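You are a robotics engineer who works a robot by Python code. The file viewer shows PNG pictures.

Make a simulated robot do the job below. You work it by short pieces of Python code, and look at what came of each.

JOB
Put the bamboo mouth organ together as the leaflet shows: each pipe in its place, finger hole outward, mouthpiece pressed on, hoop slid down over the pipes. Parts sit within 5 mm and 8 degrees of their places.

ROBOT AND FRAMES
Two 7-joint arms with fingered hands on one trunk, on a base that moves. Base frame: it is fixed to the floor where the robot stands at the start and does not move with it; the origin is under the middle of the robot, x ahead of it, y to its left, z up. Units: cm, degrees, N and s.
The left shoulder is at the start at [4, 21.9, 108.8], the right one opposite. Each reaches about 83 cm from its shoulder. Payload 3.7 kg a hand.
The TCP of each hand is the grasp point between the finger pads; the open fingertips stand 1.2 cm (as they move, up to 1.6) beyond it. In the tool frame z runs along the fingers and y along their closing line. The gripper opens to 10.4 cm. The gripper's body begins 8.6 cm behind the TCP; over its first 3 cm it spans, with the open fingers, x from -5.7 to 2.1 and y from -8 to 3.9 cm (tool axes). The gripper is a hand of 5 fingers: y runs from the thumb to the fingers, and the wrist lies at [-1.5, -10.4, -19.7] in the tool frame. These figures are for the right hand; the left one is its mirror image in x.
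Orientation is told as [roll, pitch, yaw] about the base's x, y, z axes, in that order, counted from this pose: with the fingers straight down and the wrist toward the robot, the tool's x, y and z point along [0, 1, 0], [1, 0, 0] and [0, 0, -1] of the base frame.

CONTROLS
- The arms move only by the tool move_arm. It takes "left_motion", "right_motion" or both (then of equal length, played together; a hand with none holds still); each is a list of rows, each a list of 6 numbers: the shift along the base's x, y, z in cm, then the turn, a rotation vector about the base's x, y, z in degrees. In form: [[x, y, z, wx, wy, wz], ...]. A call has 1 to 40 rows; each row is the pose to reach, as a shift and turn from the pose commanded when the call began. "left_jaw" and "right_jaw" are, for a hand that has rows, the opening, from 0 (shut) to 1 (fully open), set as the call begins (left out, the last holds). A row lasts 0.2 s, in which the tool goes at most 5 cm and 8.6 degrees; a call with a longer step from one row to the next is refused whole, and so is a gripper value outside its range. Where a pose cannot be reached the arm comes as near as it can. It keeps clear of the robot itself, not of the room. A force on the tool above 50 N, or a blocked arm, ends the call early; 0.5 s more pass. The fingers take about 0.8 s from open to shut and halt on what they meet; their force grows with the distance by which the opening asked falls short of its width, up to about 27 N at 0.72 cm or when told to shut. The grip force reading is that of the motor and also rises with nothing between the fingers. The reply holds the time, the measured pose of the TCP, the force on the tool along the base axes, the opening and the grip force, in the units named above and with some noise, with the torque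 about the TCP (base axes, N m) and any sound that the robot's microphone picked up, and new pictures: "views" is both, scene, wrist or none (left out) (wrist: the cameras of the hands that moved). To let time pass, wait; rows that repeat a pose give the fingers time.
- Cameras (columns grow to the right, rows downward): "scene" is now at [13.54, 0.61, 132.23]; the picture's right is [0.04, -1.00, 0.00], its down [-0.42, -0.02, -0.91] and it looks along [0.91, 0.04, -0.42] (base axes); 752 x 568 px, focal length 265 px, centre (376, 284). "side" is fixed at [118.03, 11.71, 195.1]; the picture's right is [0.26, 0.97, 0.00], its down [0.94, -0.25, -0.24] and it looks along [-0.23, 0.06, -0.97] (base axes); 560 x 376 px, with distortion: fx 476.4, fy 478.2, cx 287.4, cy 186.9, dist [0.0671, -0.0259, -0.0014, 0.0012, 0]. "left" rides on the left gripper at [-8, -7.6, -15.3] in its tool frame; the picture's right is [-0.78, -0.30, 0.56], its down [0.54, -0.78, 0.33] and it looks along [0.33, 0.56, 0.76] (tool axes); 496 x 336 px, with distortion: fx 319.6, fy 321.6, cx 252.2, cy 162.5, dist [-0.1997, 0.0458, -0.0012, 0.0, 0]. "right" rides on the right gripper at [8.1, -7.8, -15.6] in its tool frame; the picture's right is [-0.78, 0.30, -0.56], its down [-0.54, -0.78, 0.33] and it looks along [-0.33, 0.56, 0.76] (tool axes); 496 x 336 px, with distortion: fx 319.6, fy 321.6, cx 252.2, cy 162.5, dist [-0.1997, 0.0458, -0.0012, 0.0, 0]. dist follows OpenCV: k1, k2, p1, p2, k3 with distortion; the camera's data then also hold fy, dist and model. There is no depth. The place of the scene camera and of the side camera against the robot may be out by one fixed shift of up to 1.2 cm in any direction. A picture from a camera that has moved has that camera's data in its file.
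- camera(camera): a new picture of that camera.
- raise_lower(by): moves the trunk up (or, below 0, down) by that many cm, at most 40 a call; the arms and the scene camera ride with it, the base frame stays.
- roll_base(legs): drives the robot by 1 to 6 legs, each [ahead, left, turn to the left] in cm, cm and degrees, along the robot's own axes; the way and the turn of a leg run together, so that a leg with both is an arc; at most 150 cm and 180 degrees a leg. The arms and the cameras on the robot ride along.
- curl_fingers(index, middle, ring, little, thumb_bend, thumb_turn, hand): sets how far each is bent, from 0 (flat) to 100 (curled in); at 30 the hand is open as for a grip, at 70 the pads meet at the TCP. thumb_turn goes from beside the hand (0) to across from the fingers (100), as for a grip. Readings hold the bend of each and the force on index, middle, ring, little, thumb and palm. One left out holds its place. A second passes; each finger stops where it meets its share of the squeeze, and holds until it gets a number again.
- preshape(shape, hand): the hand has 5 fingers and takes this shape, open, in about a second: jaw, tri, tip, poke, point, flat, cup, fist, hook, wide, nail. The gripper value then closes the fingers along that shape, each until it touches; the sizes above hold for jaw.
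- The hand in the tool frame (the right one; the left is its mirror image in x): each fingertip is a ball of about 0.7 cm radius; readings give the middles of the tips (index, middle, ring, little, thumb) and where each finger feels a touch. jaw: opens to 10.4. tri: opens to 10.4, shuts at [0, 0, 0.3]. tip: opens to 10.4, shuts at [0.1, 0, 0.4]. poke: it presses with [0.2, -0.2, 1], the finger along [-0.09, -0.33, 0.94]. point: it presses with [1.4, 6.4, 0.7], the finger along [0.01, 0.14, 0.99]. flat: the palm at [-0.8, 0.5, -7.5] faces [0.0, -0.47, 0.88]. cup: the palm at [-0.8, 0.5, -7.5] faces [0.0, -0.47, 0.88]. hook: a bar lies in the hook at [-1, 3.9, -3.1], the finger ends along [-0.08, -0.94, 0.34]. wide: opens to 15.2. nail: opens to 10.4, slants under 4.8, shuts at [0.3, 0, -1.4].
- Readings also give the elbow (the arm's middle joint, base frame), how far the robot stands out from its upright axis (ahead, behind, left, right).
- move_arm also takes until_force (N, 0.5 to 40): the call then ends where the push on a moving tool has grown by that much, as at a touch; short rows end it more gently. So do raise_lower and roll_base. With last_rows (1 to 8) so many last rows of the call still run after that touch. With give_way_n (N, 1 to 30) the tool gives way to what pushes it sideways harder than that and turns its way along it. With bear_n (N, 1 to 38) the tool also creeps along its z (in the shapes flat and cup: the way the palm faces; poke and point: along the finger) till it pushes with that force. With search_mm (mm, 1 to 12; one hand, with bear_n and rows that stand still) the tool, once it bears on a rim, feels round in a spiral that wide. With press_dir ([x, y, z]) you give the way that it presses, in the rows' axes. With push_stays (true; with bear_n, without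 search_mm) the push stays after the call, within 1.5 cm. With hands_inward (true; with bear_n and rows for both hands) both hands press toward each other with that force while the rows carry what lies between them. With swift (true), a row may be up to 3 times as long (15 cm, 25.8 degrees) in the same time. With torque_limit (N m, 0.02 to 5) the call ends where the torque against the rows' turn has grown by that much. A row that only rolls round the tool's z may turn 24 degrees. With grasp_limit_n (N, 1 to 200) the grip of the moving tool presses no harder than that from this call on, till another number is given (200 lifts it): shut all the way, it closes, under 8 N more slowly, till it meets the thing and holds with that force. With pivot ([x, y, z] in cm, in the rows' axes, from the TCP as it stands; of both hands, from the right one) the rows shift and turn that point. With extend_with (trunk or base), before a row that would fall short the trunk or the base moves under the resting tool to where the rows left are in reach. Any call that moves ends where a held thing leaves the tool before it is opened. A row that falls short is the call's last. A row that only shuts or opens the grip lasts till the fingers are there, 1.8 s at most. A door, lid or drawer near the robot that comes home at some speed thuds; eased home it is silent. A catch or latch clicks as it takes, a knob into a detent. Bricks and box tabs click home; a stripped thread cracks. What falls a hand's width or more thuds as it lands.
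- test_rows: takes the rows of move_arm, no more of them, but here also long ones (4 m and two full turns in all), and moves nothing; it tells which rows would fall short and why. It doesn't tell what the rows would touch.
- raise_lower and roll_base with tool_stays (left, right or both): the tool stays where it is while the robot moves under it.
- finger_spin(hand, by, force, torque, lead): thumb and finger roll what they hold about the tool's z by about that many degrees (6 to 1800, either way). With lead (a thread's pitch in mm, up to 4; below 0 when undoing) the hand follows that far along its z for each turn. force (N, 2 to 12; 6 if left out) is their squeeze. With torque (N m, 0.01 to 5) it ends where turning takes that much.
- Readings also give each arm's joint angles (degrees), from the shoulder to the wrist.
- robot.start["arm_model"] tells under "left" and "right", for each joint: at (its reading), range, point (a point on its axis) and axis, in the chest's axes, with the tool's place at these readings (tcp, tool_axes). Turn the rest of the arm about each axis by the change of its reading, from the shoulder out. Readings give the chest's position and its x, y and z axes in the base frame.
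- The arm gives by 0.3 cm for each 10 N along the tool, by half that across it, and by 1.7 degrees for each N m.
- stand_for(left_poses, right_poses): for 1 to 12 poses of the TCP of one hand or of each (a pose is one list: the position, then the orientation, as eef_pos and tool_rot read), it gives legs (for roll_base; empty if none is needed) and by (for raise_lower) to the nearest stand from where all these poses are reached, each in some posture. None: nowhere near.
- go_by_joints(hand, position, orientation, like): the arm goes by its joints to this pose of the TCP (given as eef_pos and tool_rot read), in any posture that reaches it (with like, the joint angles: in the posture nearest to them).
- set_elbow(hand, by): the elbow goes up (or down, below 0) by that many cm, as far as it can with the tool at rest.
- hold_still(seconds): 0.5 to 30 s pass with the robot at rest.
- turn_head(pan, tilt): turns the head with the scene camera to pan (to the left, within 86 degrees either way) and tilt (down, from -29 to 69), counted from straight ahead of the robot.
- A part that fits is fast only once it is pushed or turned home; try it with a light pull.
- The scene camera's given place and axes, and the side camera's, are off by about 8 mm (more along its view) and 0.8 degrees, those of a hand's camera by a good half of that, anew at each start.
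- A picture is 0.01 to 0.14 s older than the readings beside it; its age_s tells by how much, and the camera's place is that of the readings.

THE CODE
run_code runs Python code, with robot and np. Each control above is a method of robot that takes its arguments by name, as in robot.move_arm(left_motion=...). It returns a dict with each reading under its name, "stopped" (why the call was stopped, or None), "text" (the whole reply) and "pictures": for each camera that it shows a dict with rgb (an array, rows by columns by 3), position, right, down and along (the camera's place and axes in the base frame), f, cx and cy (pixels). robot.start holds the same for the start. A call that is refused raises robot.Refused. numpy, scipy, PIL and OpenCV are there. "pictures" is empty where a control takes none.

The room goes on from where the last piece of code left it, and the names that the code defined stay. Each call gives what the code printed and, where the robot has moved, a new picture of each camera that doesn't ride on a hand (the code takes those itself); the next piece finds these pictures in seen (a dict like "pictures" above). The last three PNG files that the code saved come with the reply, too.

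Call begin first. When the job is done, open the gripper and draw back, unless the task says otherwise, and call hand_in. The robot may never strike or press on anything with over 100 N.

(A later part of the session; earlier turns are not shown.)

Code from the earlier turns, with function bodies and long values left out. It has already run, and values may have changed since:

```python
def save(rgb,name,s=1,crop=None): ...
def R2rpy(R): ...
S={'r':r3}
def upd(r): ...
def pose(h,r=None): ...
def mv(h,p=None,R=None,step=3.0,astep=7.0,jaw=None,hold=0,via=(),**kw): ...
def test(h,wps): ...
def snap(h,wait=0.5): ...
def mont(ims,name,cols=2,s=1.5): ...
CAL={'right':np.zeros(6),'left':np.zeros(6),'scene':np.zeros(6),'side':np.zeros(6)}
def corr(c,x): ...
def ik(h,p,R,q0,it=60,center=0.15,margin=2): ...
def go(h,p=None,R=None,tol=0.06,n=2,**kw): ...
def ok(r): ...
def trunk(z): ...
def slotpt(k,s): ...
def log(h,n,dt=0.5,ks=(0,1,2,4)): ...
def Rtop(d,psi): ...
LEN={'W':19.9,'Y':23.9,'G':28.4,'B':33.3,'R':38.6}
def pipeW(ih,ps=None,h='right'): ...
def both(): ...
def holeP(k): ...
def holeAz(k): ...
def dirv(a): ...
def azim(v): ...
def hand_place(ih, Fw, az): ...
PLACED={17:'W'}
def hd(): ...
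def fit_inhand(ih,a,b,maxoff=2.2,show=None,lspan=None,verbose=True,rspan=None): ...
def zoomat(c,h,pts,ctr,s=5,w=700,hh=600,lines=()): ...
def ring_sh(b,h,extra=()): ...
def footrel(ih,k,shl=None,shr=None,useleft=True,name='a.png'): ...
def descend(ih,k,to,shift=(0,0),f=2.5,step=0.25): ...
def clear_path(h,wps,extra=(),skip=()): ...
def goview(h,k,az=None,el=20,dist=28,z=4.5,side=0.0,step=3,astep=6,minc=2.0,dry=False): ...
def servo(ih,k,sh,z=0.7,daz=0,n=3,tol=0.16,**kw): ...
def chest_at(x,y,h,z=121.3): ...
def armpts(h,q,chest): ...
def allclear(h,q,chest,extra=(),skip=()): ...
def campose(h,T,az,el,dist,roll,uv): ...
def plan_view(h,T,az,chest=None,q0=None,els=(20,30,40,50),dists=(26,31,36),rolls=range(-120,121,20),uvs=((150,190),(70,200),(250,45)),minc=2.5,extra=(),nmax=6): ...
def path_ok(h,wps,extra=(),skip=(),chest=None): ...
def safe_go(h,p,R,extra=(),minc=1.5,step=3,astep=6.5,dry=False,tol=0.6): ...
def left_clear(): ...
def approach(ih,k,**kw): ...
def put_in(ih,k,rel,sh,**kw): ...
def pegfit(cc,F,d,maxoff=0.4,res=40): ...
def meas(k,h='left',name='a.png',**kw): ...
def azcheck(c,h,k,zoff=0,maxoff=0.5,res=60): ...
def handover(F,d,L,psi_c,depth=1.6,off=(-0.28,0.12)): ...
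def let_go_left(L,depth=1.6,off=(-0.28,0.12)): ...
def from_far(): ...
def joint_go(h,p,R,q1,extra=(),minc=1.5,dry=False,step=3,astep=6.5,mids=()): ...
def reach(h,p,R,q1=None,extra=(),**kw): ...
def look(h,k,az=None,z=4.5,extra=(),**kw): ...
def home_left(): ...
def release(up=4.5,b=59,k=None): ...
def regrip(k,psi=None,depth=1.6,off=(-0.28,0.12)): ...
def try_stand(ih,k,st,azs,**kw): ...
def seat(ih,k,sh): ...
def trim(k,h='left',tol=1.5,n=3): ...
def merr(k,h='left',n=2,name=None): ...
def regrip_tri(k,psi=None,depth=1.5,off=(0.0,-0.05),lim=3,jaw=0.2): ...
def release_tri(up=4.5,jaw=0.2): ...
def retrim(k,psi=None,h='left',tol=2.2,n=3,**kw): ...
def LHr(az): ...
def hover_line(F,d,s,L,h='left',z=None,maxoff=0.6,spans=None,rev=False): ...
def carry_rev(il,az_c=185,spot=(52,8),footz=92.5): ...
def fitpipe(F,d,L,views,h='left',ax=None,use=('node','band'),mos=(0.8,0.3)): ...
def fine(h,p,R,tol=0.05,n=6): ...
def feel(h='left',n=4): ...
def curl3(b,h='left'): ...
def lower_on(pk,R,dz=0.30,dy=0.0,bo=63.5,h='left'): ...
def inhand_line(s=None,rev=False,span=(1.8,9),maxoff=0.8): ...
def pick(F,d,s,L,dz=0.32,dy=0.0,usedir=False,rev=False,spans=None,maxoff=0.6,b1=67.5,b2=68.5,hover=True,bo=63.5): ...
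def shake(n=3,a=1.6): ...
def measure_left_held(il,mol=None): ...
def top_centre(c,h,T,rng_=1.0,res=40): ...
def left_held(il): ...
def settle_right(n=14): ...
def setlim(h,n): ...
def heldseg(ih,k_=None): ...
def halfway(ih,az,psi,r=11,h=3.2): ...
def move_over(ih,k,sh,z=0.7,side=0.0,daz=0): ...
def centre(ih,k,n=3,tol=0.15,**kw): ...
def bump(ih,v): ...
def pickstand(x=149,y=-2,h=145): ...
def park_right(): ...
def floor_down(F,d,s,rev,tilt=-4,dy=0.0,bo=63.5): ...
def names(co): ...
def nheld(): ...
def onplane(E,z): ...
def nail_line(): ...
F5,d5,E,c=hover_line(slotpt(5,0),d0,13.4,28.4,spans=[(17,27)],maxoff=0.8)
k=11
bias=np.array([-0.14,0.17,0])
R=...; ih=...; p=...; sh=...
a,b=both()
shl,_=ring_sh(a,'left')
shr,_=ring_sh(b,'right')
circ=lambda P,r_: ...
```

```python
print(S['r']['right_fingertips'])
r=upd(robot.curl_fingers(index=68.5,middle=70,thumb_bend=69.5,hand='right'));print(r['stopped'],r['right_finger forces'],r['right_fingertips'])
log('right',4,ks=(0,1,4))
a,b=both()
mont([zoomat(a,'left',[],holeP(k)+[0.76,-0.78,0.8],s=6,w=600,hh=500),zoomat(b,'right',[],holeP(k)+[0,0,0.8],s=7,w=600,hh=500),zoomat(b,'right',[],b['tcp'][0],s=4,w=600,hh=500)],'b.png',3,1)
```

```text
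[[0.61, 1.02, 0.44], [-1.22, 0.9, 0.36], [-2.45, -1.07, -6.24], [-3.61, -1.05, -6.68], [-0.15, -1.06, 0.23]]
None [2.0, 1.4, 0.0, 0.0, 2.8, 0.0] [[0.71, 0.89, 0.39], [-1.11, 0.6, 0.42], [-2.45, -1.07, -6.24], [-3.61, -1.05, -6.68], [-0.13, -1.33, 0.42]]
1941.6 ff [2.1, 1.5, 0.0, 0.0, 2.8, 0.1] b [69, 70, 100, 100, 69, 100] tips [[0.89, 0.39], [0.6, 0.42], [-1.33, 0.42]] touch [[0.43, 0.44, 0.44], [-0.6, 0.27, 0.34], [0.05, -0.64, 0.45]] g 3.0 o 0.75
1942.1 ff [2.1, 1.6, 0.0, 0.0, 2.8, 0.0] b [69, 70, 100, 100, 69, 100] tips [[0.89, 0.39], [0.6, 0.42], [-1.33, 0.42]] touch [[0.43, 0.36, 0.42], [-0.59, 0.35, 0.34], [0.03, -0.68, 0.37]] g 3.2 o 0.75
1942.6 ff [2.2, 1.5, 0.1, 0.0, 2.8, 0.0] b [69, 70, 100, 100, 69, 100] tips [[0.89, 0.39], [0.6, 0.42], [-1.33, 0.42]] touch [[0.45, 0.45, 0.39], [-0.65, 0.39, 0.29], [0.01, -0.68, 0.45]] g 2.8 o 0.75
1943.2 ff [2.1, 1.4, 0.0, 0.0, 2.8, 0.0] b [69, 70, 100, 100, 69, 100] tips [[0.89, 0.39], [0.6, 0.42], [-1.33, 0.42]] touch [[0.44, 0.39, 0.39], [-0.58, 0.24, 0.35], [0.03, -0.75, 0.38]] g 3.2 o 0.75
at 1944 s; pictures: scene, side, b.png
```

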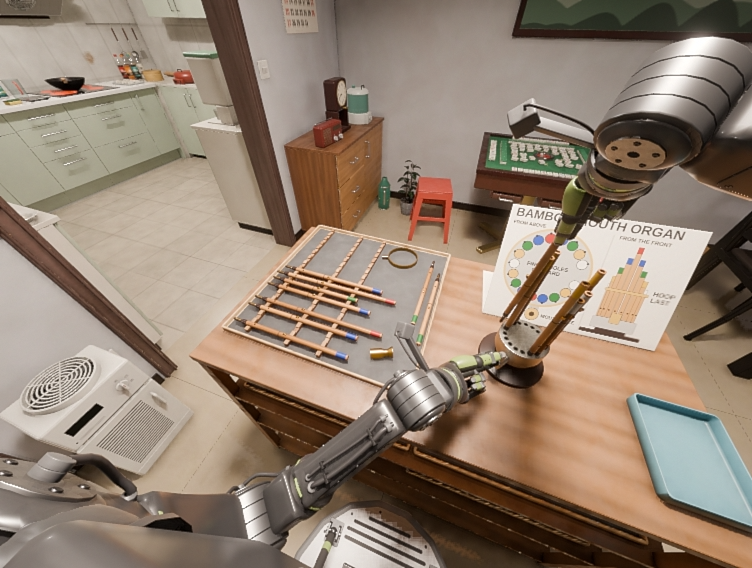

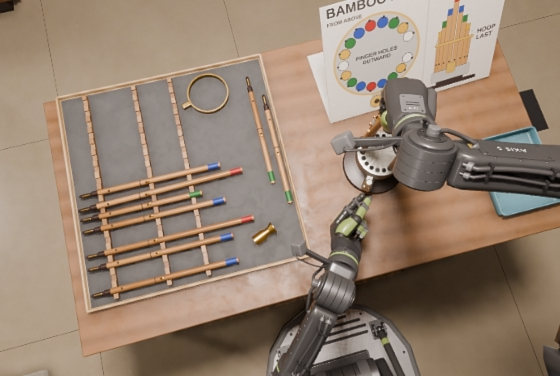

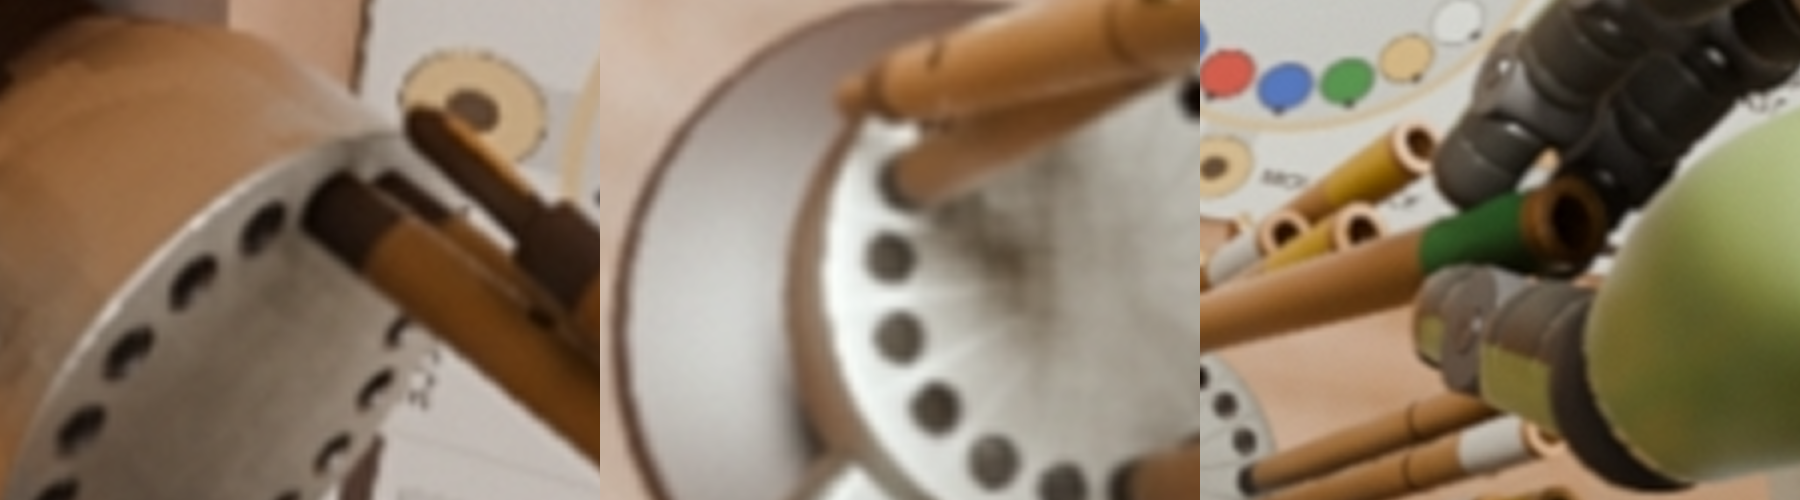

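```python
ih=bump(ih,(-2.9,-0.9))
p,R=pose('right');r=mv('right',p+[0,-1.5,1.6],R,step=0.3,hold=1,until_force=2.5)
p,R=hand_place(ih,holeP(k)+2.3*dirv(holeAz(k)+35)+[0,0,1.5],holeAz(k));print(p-pose('right')[0],R2rpy(R))
r=mv('right',p,R,step=0.4,astep=1.5,hold=1,until_force=2.5);log('right',2,ks=(0,1,4))
a,b=both();F,d=pipeW(ih,b['tcp'])
mont([zoomat(a,'left',[F+shl+s*d for s in (0,3.05,4.3,6.9)],holeP(k)+[0.76,-0.78,2.8],s=4,w=700,hh=600),zoomat(b,'right',[F+s*d for s in (0,3.05,4.3,14.3,25.35,28.4)],F+14*d,s=3,w=900,hh=600)],'b.png',2,1)
```

```text
[ 0.86 -0.08  0.42] [ -3.96  -1.67 160.49]
1947.7 ff [2.1, 1.5, 0.1, 0.1, 2.7, 0.1] b [70, 70, 100, 100, 69, 100] tips [[0.89, 0.39], [0.6, 0.42], [-1.33, 0.42]] touch [[0.42, 0.39, 0.43], [-0.64, 0.2, 0.31], [0.1, -0.75, 0.37]] g 3.1 o 0.75
1948.2 ff [2.2, 1.4, 0.0, 0.0, 2.9, 0.0] b [70, 70, 100, 100, 69, 100] tips [[0.89, 0.39], [0.6, 0.42], [-1.33, 0.42]] touch [[0.37, 0.37, 0.45], [-0.64, 0.13, 0.34], [0.03, -0.72, 0.42]] g 3.3 o 0.75
at 1949 s; pictures: scene, side, b.png
```

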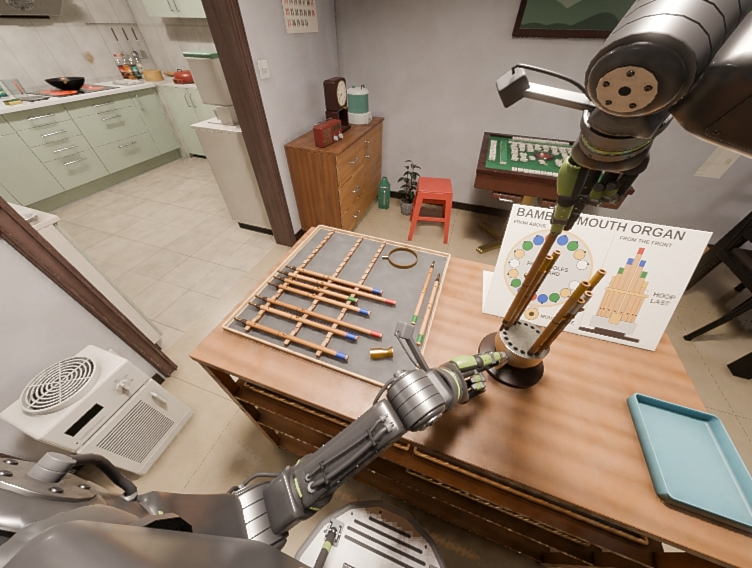

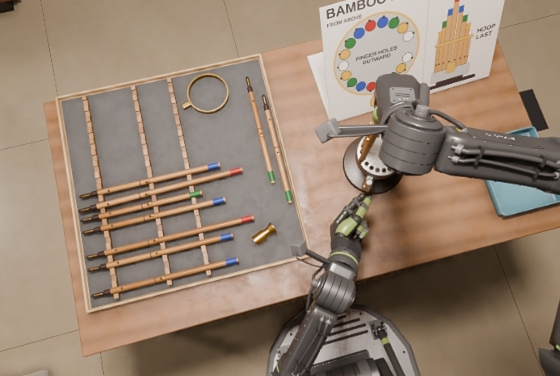

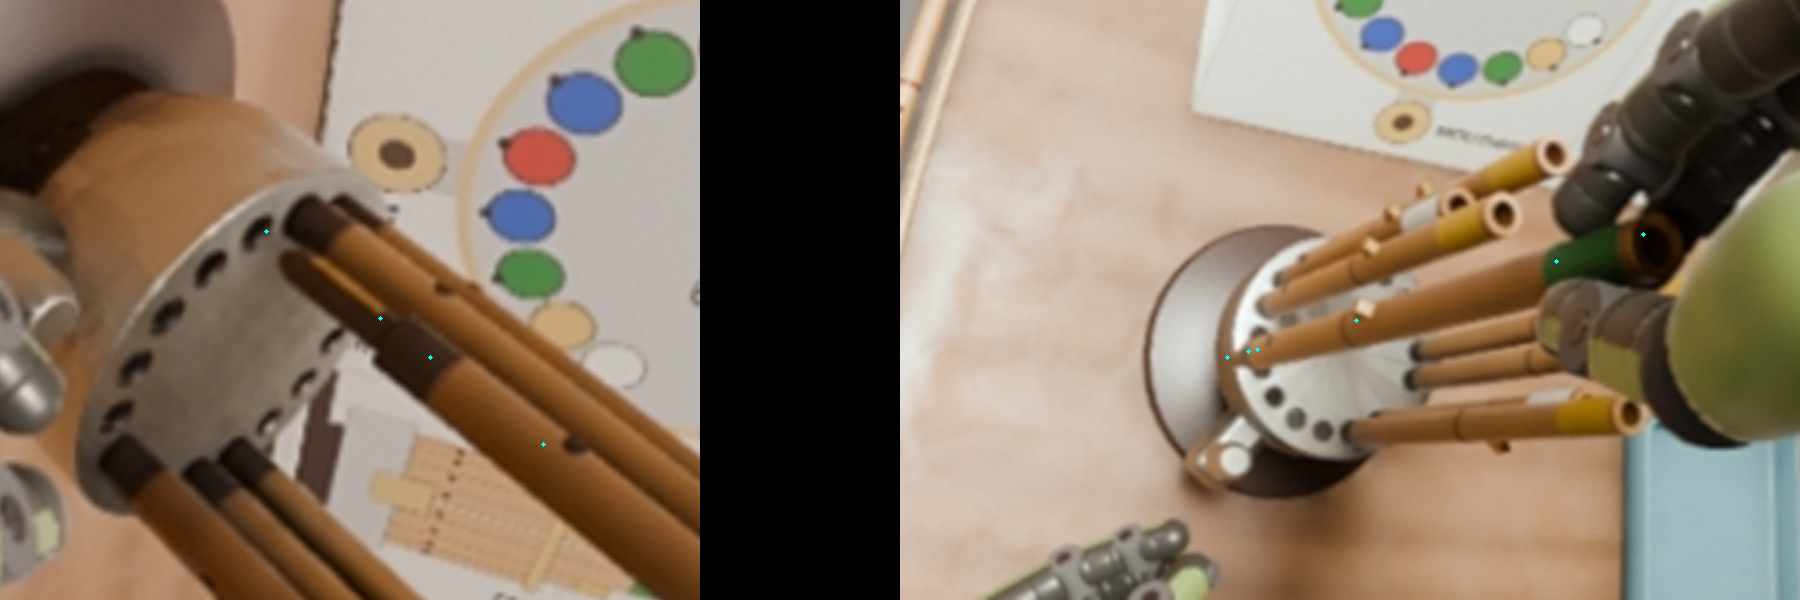

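```python
cb=corr(b,CAL['right']);print('right cam az',azim(cb['position']-holeP(k)))
for az in (345,355,5,15):
    o_=plan_view('left',holeP(k)+[0,0,2.5],az,extra=heldseg(ih,k),nmax=3,els=(24,32,40),dists=(28,32),rolls=range(100,261,20),uvs=((160,170),))
    print(az,[(x['el'],x['dist'],x['roll'],int(x['mg']),round(float(x['c']),1)) for x in o_])
```

```text
    oo=np.arange(-maxoff,maxoff,0.01);sc=0;segs=(((1.2,2.6),0.37,0.6),((3.1,3.8),0.55,1.0),((4.6,6.2),0.59,1.0))
    for (s0,s1),r,w in segs:
        m=(ss>=s0)&(ss<=s1);pr=gm[:,m].mean(1)
        sc=sc+w*(np.sqrt(np.interp(oo-r,o,pr))+np.sqrt(np.interp(oo+r,o,pr)))
    i=np.argmax(sc);off=oo[i];im=im.copy()
    for (s0,s1),r,w in segs:
        for s_ in np.arange(s0,s1,0.2):
            for sg in (-1,1): cv2.circle(im,(int((s_+2)*res),int(round((half+off+sg*r)*res))),0,(0,255,255),-1)
    cv2.circle(im,(4,int(round((half+off)*res))),2,(255,0,0),-1)
    return dict(cam=cc['position'],P=F+2.7*d+off*n,n=n,off=off,score=sc[i],im=im)

right cam az 295.0033444988632
345 [(24, 28, 260, 13, 2.6), (32, 28, 260, 12, 3.1), (40, 28, 260, 10, 3.1)]
355 [(24, 32, 260, 8, 4.2)]
5 []
15 []
at 1949 s; pictures: none, as the robot has not moved
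```

```python
x=look('left',k,345,z=2.5,extra=heldseg(ih,k),els=(32,),dists=(28,),rolls=(260,),uvs=((160,170),))
a,b=both();shl,nl=ring_sh(a,'left');print(shl,nl)
ih1=dict(ih);ih1['F']=ih['F']+0.5*ih['d']
ih1=fit_inhand(ih1,a,b,maxoff=1.0,lspan=[(4.8,15)]);F,d=pipeW(ih1,b['tcp']);print(F-holeP(k),d)
mont([zoomat(a,'left',[F+ih1['tl']+s*d for s in (0,3.05,4.3,6.9)]+[holeP(j)+shl for j in range(11,16)],holeP(k)+[0,0,2.8],s=4,w=700,hh=600),zoomat(b,'right',[F+s*d for s in (0,3.05,4.3,14.3,25.35,28.4)],F+14*d,s=3,w=900,hh=600)],'b.png',2,1)
```

```text
path clearance 3.1 margin 14
look left 11 345 32 28 (160, 170) 260 [19.1, -1.3, -65.4, 105.0, -39.2, -84.0, 154.0]
[ 0.52 -0.34  0.  ] 9
F [ 1.67 -0.4  26.68] d [ -6.    1.5 -99.8] tl [ 0.46 -0.19 -0.01] res [ 0.3 -0.2  0.1 -0.1 -0.4  0.6  0.1 -0.3  0.5  0.6] LM [(14.3, 0.03), (4.3, -0.04), (14.3, -0.03), (4.3, 0.03)]
[ 1.47 -1.68  2.12] [ 0.01 -0.02  1.  ]
at 1952 s; pictures: scene, side, b.png
```

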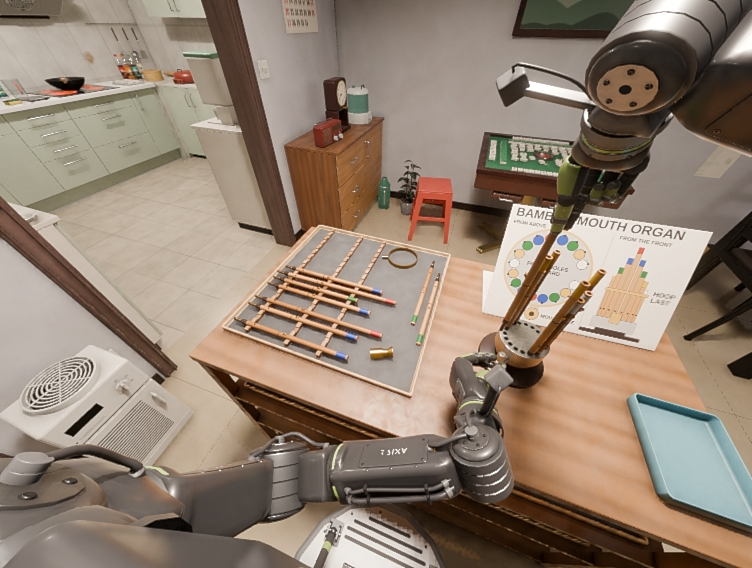

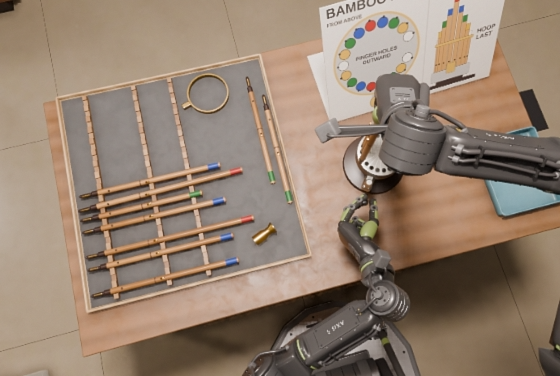

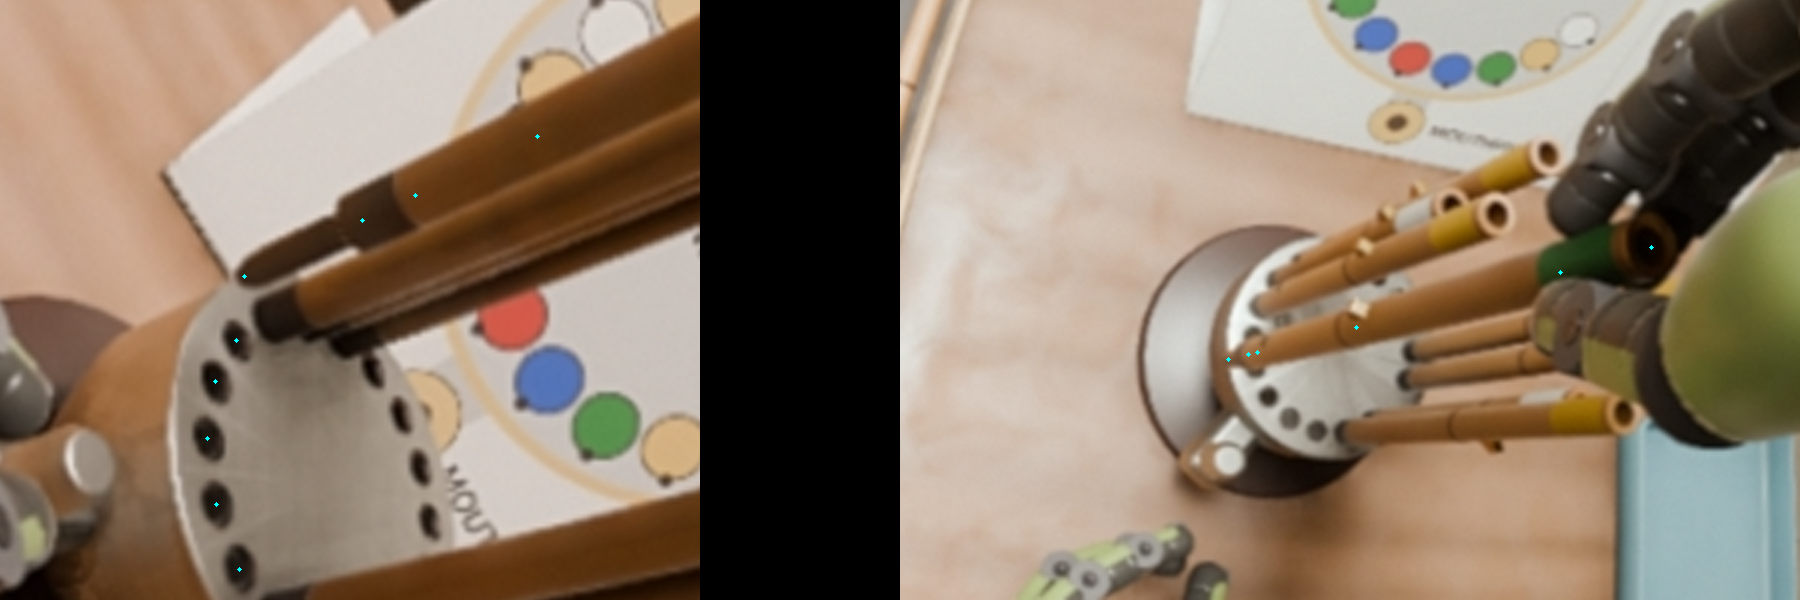

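```python
ih=ih1;sh=np.zeros(3)
move_over(ih,k,sh,z=0.6,side=0.5)
ih,rel,sh=centre(ih,k,tol=0.12)
def closeup(k,name='b.png'):
    a,b=both();shl,_=ring_sh(a,'left');shr,_=ring_sh(b,'right')
    if shl is None: shl=np.zeros(3)
    if shr is None: shr=np.zeros(3)
    circ=lambda P,r_:[P+r_*dirv(t) for t in range(0,361,15)]
    ks=[j for j in (k-1,k,k+1) if 1<=j<=17]
    mont([zoomat(a,'left',[],holeP(k)+shl+[0,0,0.8],s=11,w=700,hh=560,lines=[circ(holeP(j)+shl,0.42) for j in ks]+[[holeP(k)+shl+[0,0,z_] for z_ in (0,4)]]),zoomat(b,'right',[],holeP(k)+shr+[0,0,0.8],s=13,w=700,hh=560,lines=[circ(holeP(j)+shr,0.42) for j in ks]+[[holeP(k)+shr+[0,0,z_] for z_ in (0,12)]])],name,2,1)
closeup(k)
```

```text
rel [-0.14  0.37  0.59] moved [-0.32  0.51] shl [ 0.52 -0.34] 9 shr [0.02 0.1 ] 6 peg -0.37 sc 10.0 lean [ 0.66 -1.06]
rel [ 0.08 -0.07  0.82] moved [-0.   -0.38] shl [ 0.52 -0.34] 9 shr [ 0.06 -0.06] 7 peg 0.33 sc 12.0 lean [ 0.66 -0.23]
at 1956 s; pictures: scene, side, a.png, b.png
```

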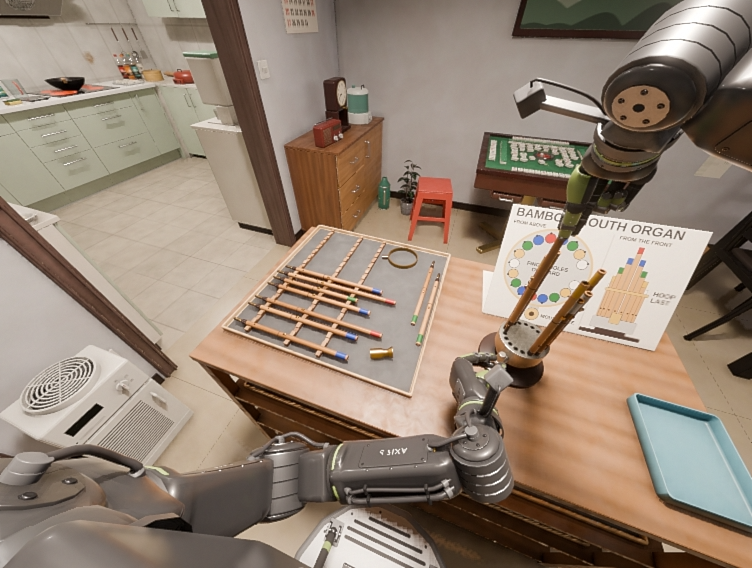

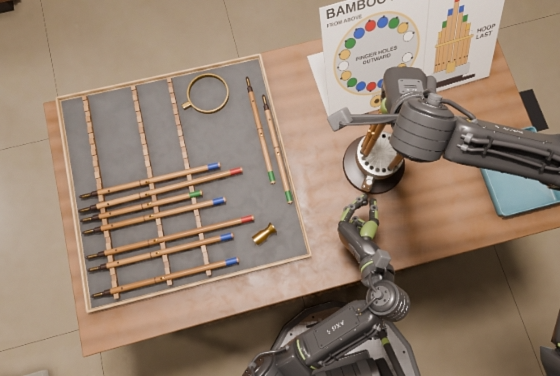

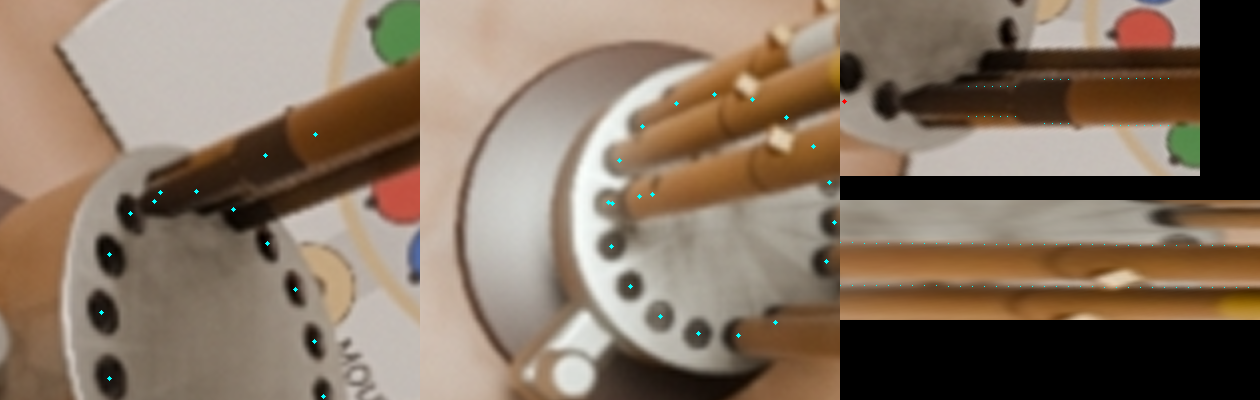

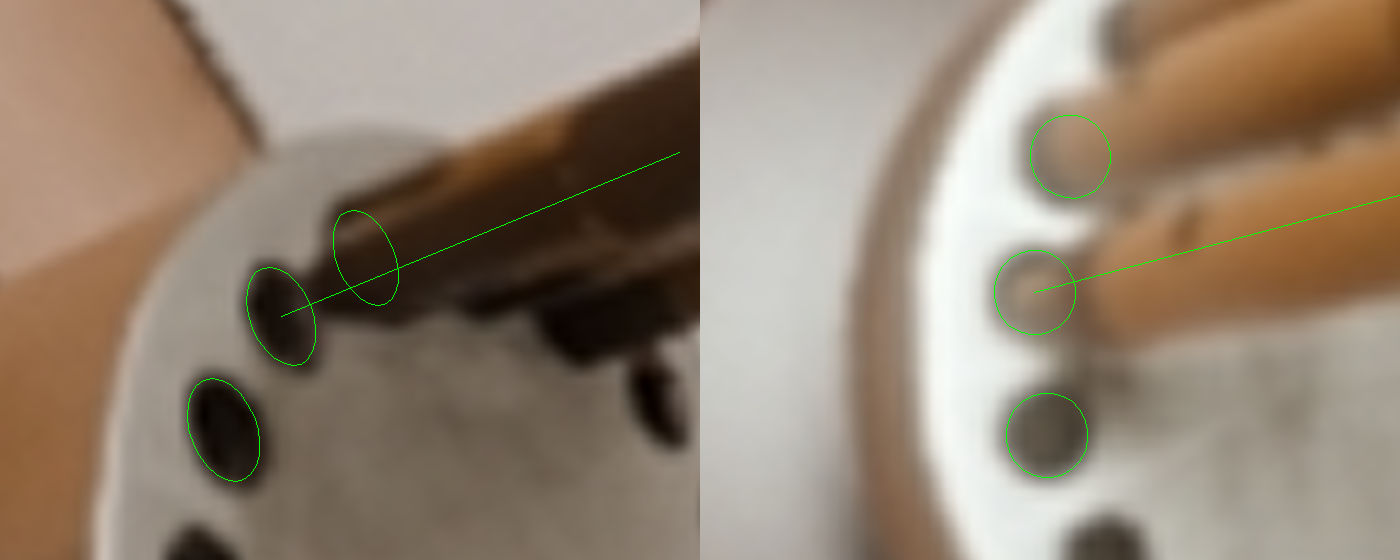

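```python
p,R=pose('right');mv('right',p+[0,0.15,-0.45],R,step=0.15,hold=1);print(pose('right')[0]-p,pipeW(ih)[0]-holeP(k))
closeup(k)
```

```text
[-0.23  0.07 -0.67] [-0.1  -0.06  0.15]
at 1958 s; pictures: scene, side, b.png
```

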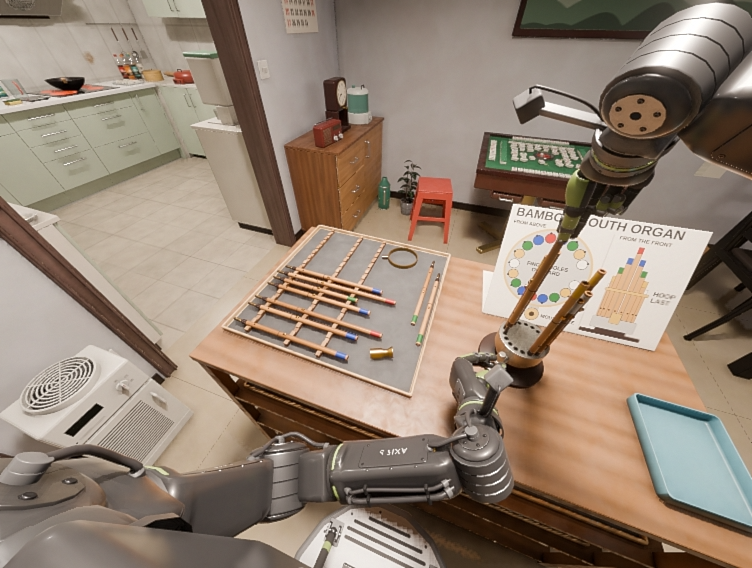

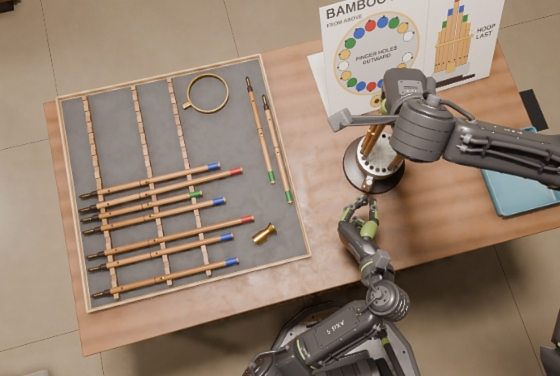

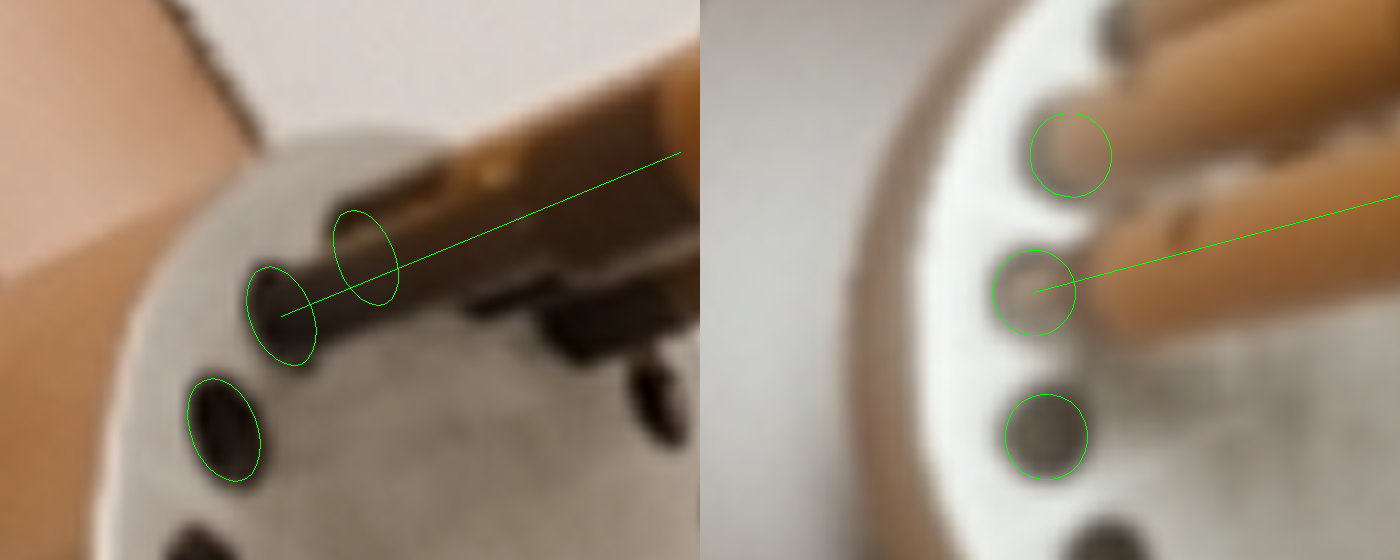

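```python
r=descend(ih,k,-0.9,step=0.15,f=2.0)
if not r['stopped']:
    r=seat(ih,k,sh);log('right',1,ks=(0,1,4))
closeup(k)
```

```text
foot [ 0.04 -0.11 -0.92] F [-0.1, 0.1, 0.4] ff [2.2, 1.5, 0.0, 0.0, 2.9, 0.0]
foot [-0.29  0.03 -2.28] F [0.9, 0.4, -1.0] ff [2.1, 1.5, 0.1, 0.0, 2.8, 0.1]
STOPPED stopped in row 8 (right hand): the force on the tool changed by as much as was asked; the commanded pose now lies on the row's line, as far along as the tool got
foot [-0.27  0.24 -3.04] F [0.3, 0.3, 1.0] ff [2.4, 1.6, 0.1, 0.0, 3.1, 0.0]
1964.5 ff [2.4, 1.7, 0.1, 0.1, 3.1, 0.0] b [70, 71, 100, 100, 69, 100] tips [[0.9, 0.31], [0.53, 0.34], [-1.33, 0.42]] touch [[0.42, 0.45, 0.36], [-0.56, 0.18, 0.27], [-0.02, -0.59, 0.37]] g 2.5 o 0.74
at 1965 s; pictures: scene, side, b.png
```

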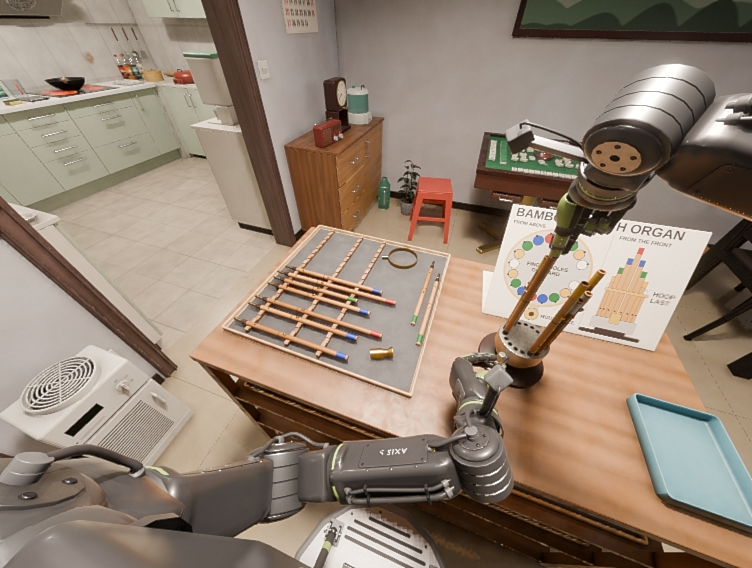

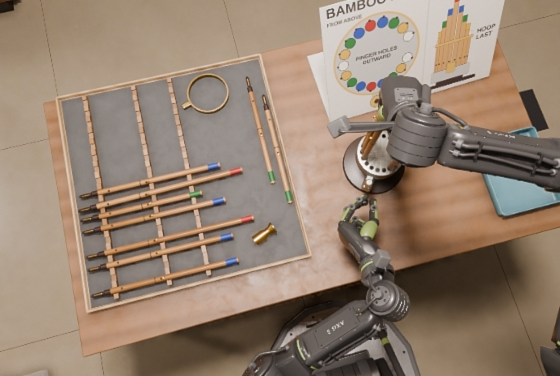

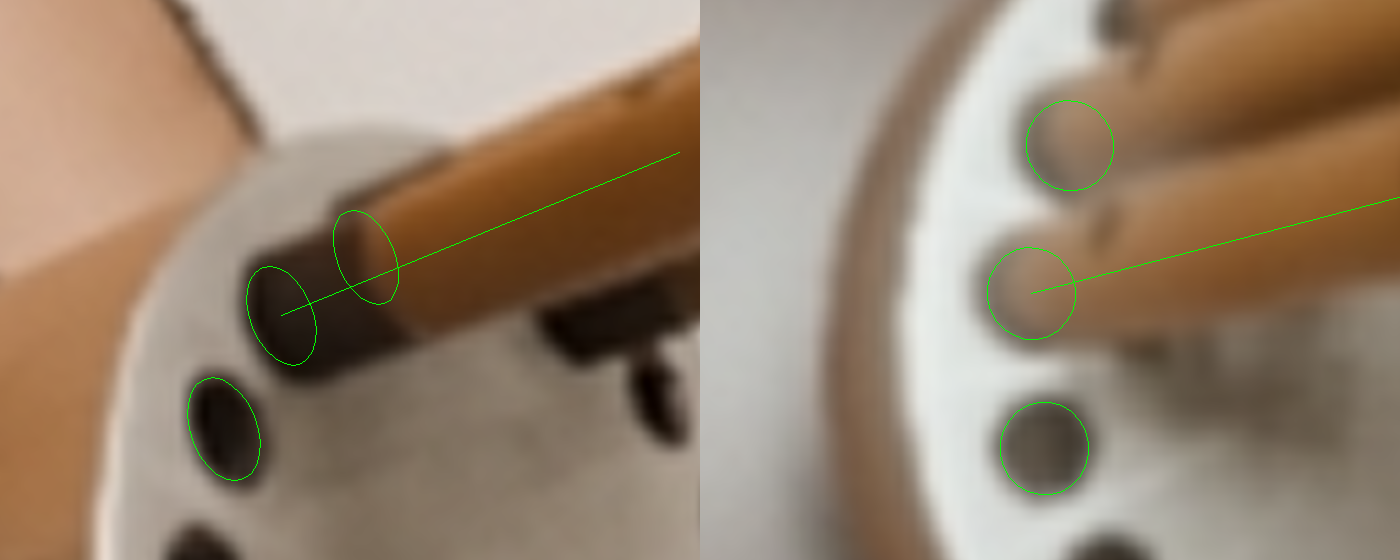

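```python
PLACED[11]='G';print(LEN)
x=look('left',k,holeAz(k),z=4.5,els=(15,22,30),dists=(24,28),rolls=range(100,221,20),uvs=((160,170),(300,120)))
e=merr(k,'left',name='b.png')
```

```text
{'W': 19.9, 'Y': 23.9, 'G': 28.4, 'B': 33.3, 'R': 38.6}
path clearance 1.9 margin 15
look left 11 272.5950542956255 15 24 (160, 170) 160 [28.5, 5.0, -25.4, 93.5, 66.9, -77.1, 150.3]
  err 11 [-17.4 -16.6]
at 1970 s; pictures: scene, side, b.png
```

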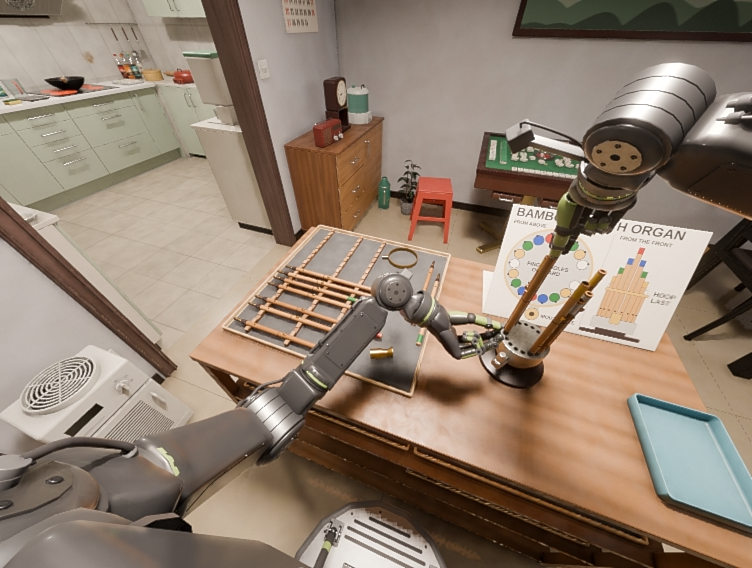

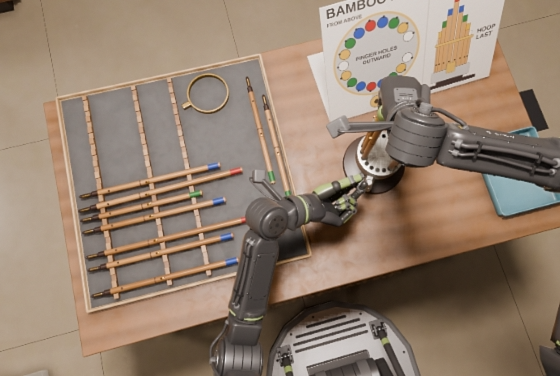

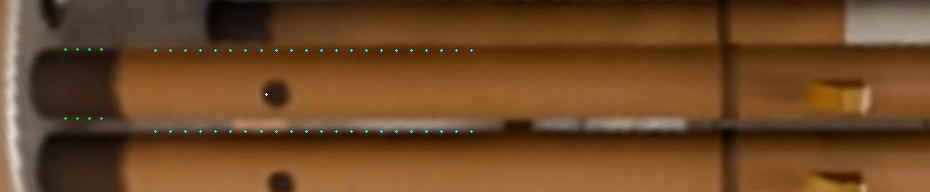

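```python
e=trim(k,'left');log('right',1,ks=(0,1,4))
release_tri(4.5,0.2)
e=merr(k,'left',name='b.png')
```

```text
err 11 [-17.2 -16.5]
  err 11 [-1.9 -1.9]
  err 11 [-0.4 -0.7]
1975.5 ff [2.5, 1.7, 0.1, 0.1, 3.0, 0.0] b [70, 71, 100, 100, 69, 100] tips [[0.9, 0.31], [0.53, 0.34], [-1.33, 0.42]] touch [[0.52, 0.4, 0.39], [-0.61, 0.17, 0.34], [0.01, -0.76, 0.45]] g 3.7 o 0.74
  err 11 [-0.3 -0.1]
at 1980 s; pictures: scene, side, b.png
```

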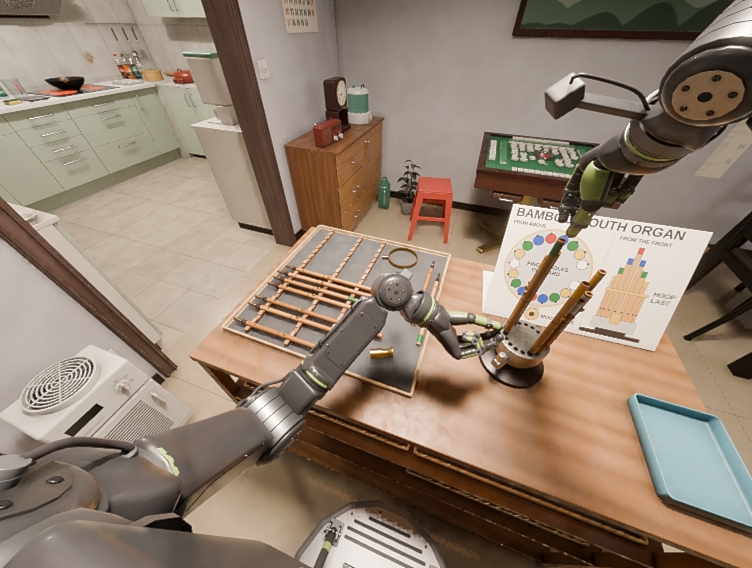

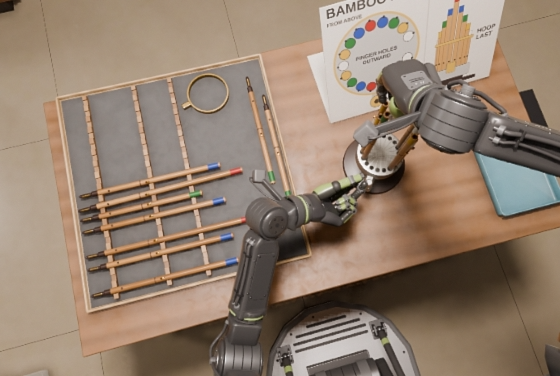

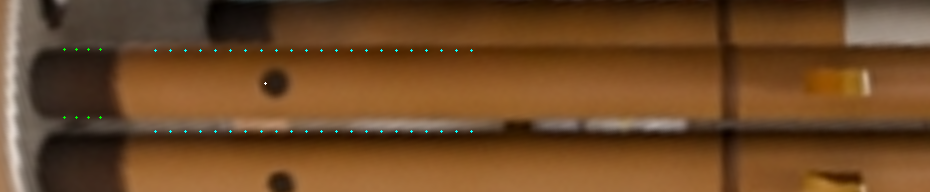

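```python
park_right();left_clear();home_left()
def scan(h,targets,stands,q0=None):
    for st in stands:
        o_,A_=chest_at(*st);out=[]
        for p_,R_ in targets:
            q_,e_,mg_=ik(h,A_.T@(p_-o_),A_.T@R_,q0 or ([55,55,-66,85,75,-45,-14] if h=='left' else [100,80,-65,115,100,-88,15]))
            out.append((round(float(e_),1),int(mg_),int(q_[3]),round(float(min(v for kk,v in allclear(h,q_,(o_,A_),(),()).items() if kk!='table')),1)))
        print(st,out)
tg_=[(np.array([74.8,17,83.]),Rtop([0,0,1],90)),(np.array([74.8,13,81.8]),Rtop([0,0,1],90)),(np.array([80.6,19,84.]),Rtop([0,0,1],90)),(slotpt(5,13.3)-[0,0,1.5],Rtop([0,0,1],180))]
scan('left',tg_,[(149.7,-2,144,121),(149.7,8,144,121),(149.7,8,144,114),(149.7,15,150,114),(149.5,5,130,114),(149,12,135,114),(147,24,180,114)])
```

```text
path clearance 1.9 margin 18
path clearance 6.8 margin 14
(149.7, -2, 144, 121) [(8.0, 2, 4, 14.0), (6.8, 2, 4, 16.8), (2.6, 2, 4, 11.4), (0.0, 64, 66, 39.4)]
(149.7, 8, 144, 121) [(4.5, 2, 4, 12.0), (4.1, 2, 4, 15.5), (0.0, 31, 33, 10.5), (0.0, 60, 62, 39.4)]
(149.7, 8, 144, 114) [(2.5, 2, 4, 11.7), (2.5, 25, 27, 15.6), (0.0, 42, 44, 10.5), (0.0, 68, 70, 39.4)]
(149.7, 15, 150, 114) [(3.0, 3, 5, 11.6), (3.6, 24, 26, 15.5), (0.0, 40, 42, 10.5), (0.0, 56, 58, 39.4)]
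(149.5, 5, 130, 114) [(0.0, 31, 33, 11.5), (0.0, 35, 37, 15.6), (0.0, 51, 62, 10.5), (0.0, 46, 80, 39.4)]
(149, 12, 135, 114) [(0.0, 34, 36, 11.5), (0.0, 35, 37, 15.6), (0.0, 50, 64, 10.5), (0.0, 48, 73, 39.4)]
(147, 24, 180, 114) [(10.1, 2, 4, 12.0), (10.0, 2, 4, 15.4), (4.1, 4, 6, 10.4), (4.1, 2, 4, 37.7)]
at 1993 s; pictures: scene, side
```

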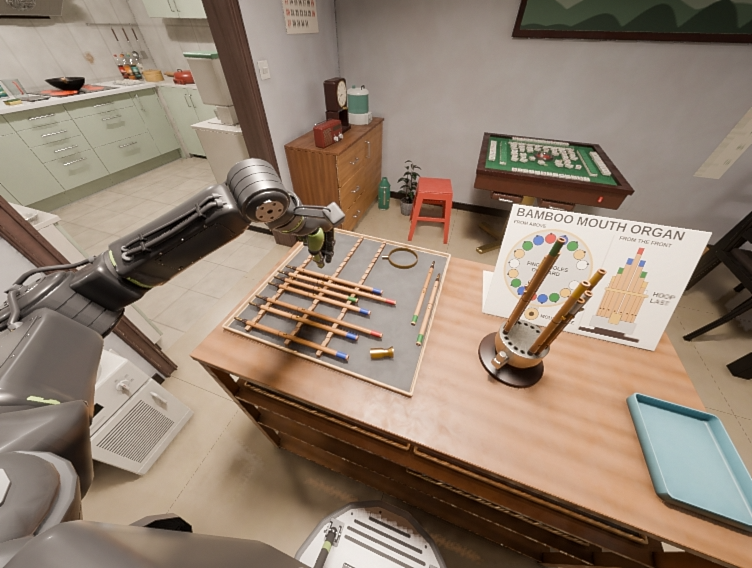

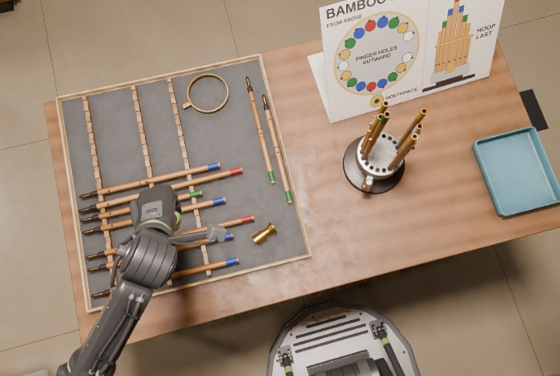

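```python
pickstand(149.5,5,128);trunk(114);print(pose('left')[0])
upd(robot.preshape(shape='poke',hand='left'));print(S['r']['left_fingertips'])
Rp=Rtop([0,0,1],90)
assert reach('left',np.array([75,16,90.]),Rp,step=3,tol=0.3)
c=snap('left');save(c['rgb'],'a.png',2)
```

```text
[149.84   5.32 126.9 ]
[97.19 28.58 96.82]
[[-0.28, 0.33, 0.33], [0.87, -0.39, -4.26], [2.53, -0.75, -5.21], [3.83, -0.77, -5.5], [-1.03, 0.13, -3.77]]
joint path clearance 1.1 every row is in reach
joint path clearance 1.1 every row is in reach
joint path clearance 1.1 every row is in reach
joint path clearance 1.1 every row is in reach
joint path clearance 1.1 every row is in reach
Traceback (most recent call last):
  File "code254", line 4, in <module>
    assert reach('left',np.array([75,16,90.]),Rp,step=3,tol=0.3)
           ~~~~~^^^^^^^^^^^^^^^^^^^^^^^^^^^^^^^^^^^^^^^^^^^^^^^^
AssertionError
at 2002 s; pictures: scene, side
```

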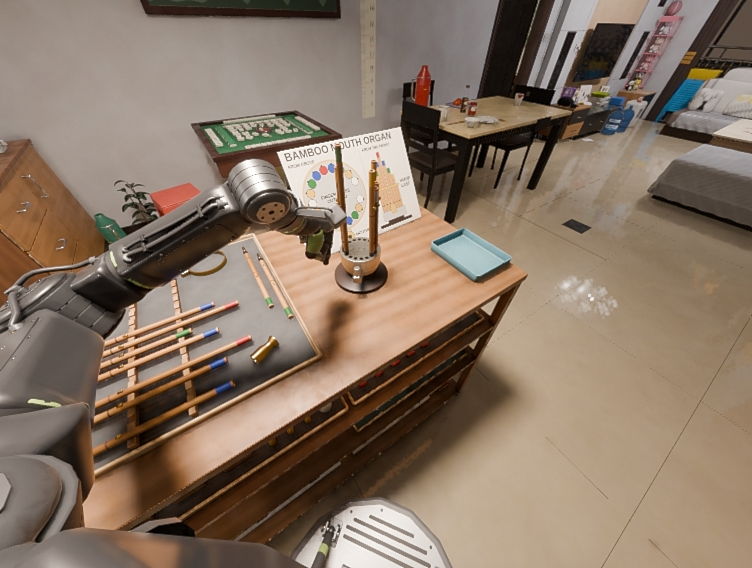

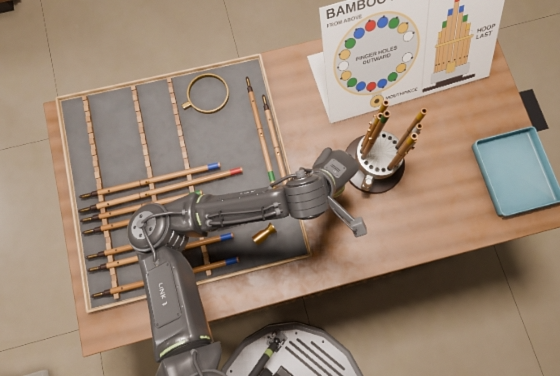

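```python
p,R=pose('left');wps=[(np.array([92,18,96.]),Rtop([0,0,1],115)),(np.array([75,16,90.]),Rp)]
print(path_ok('left',wps)[:3],test('left',wps)['text'].split('\n')[0])
ok(go('left',*wps[-1],via=wps[:-1],step=2.5,tol=0.3))
c=snap('left');save(c['rgb'],'a.png',2)
```

```text
(np.float64(1.0999966880583885), np.float64(29.844562729578286), np.float64(9.040731973987808e-06)) every row is in reach
at 2007 s; pictures: scene, side, a.png
```

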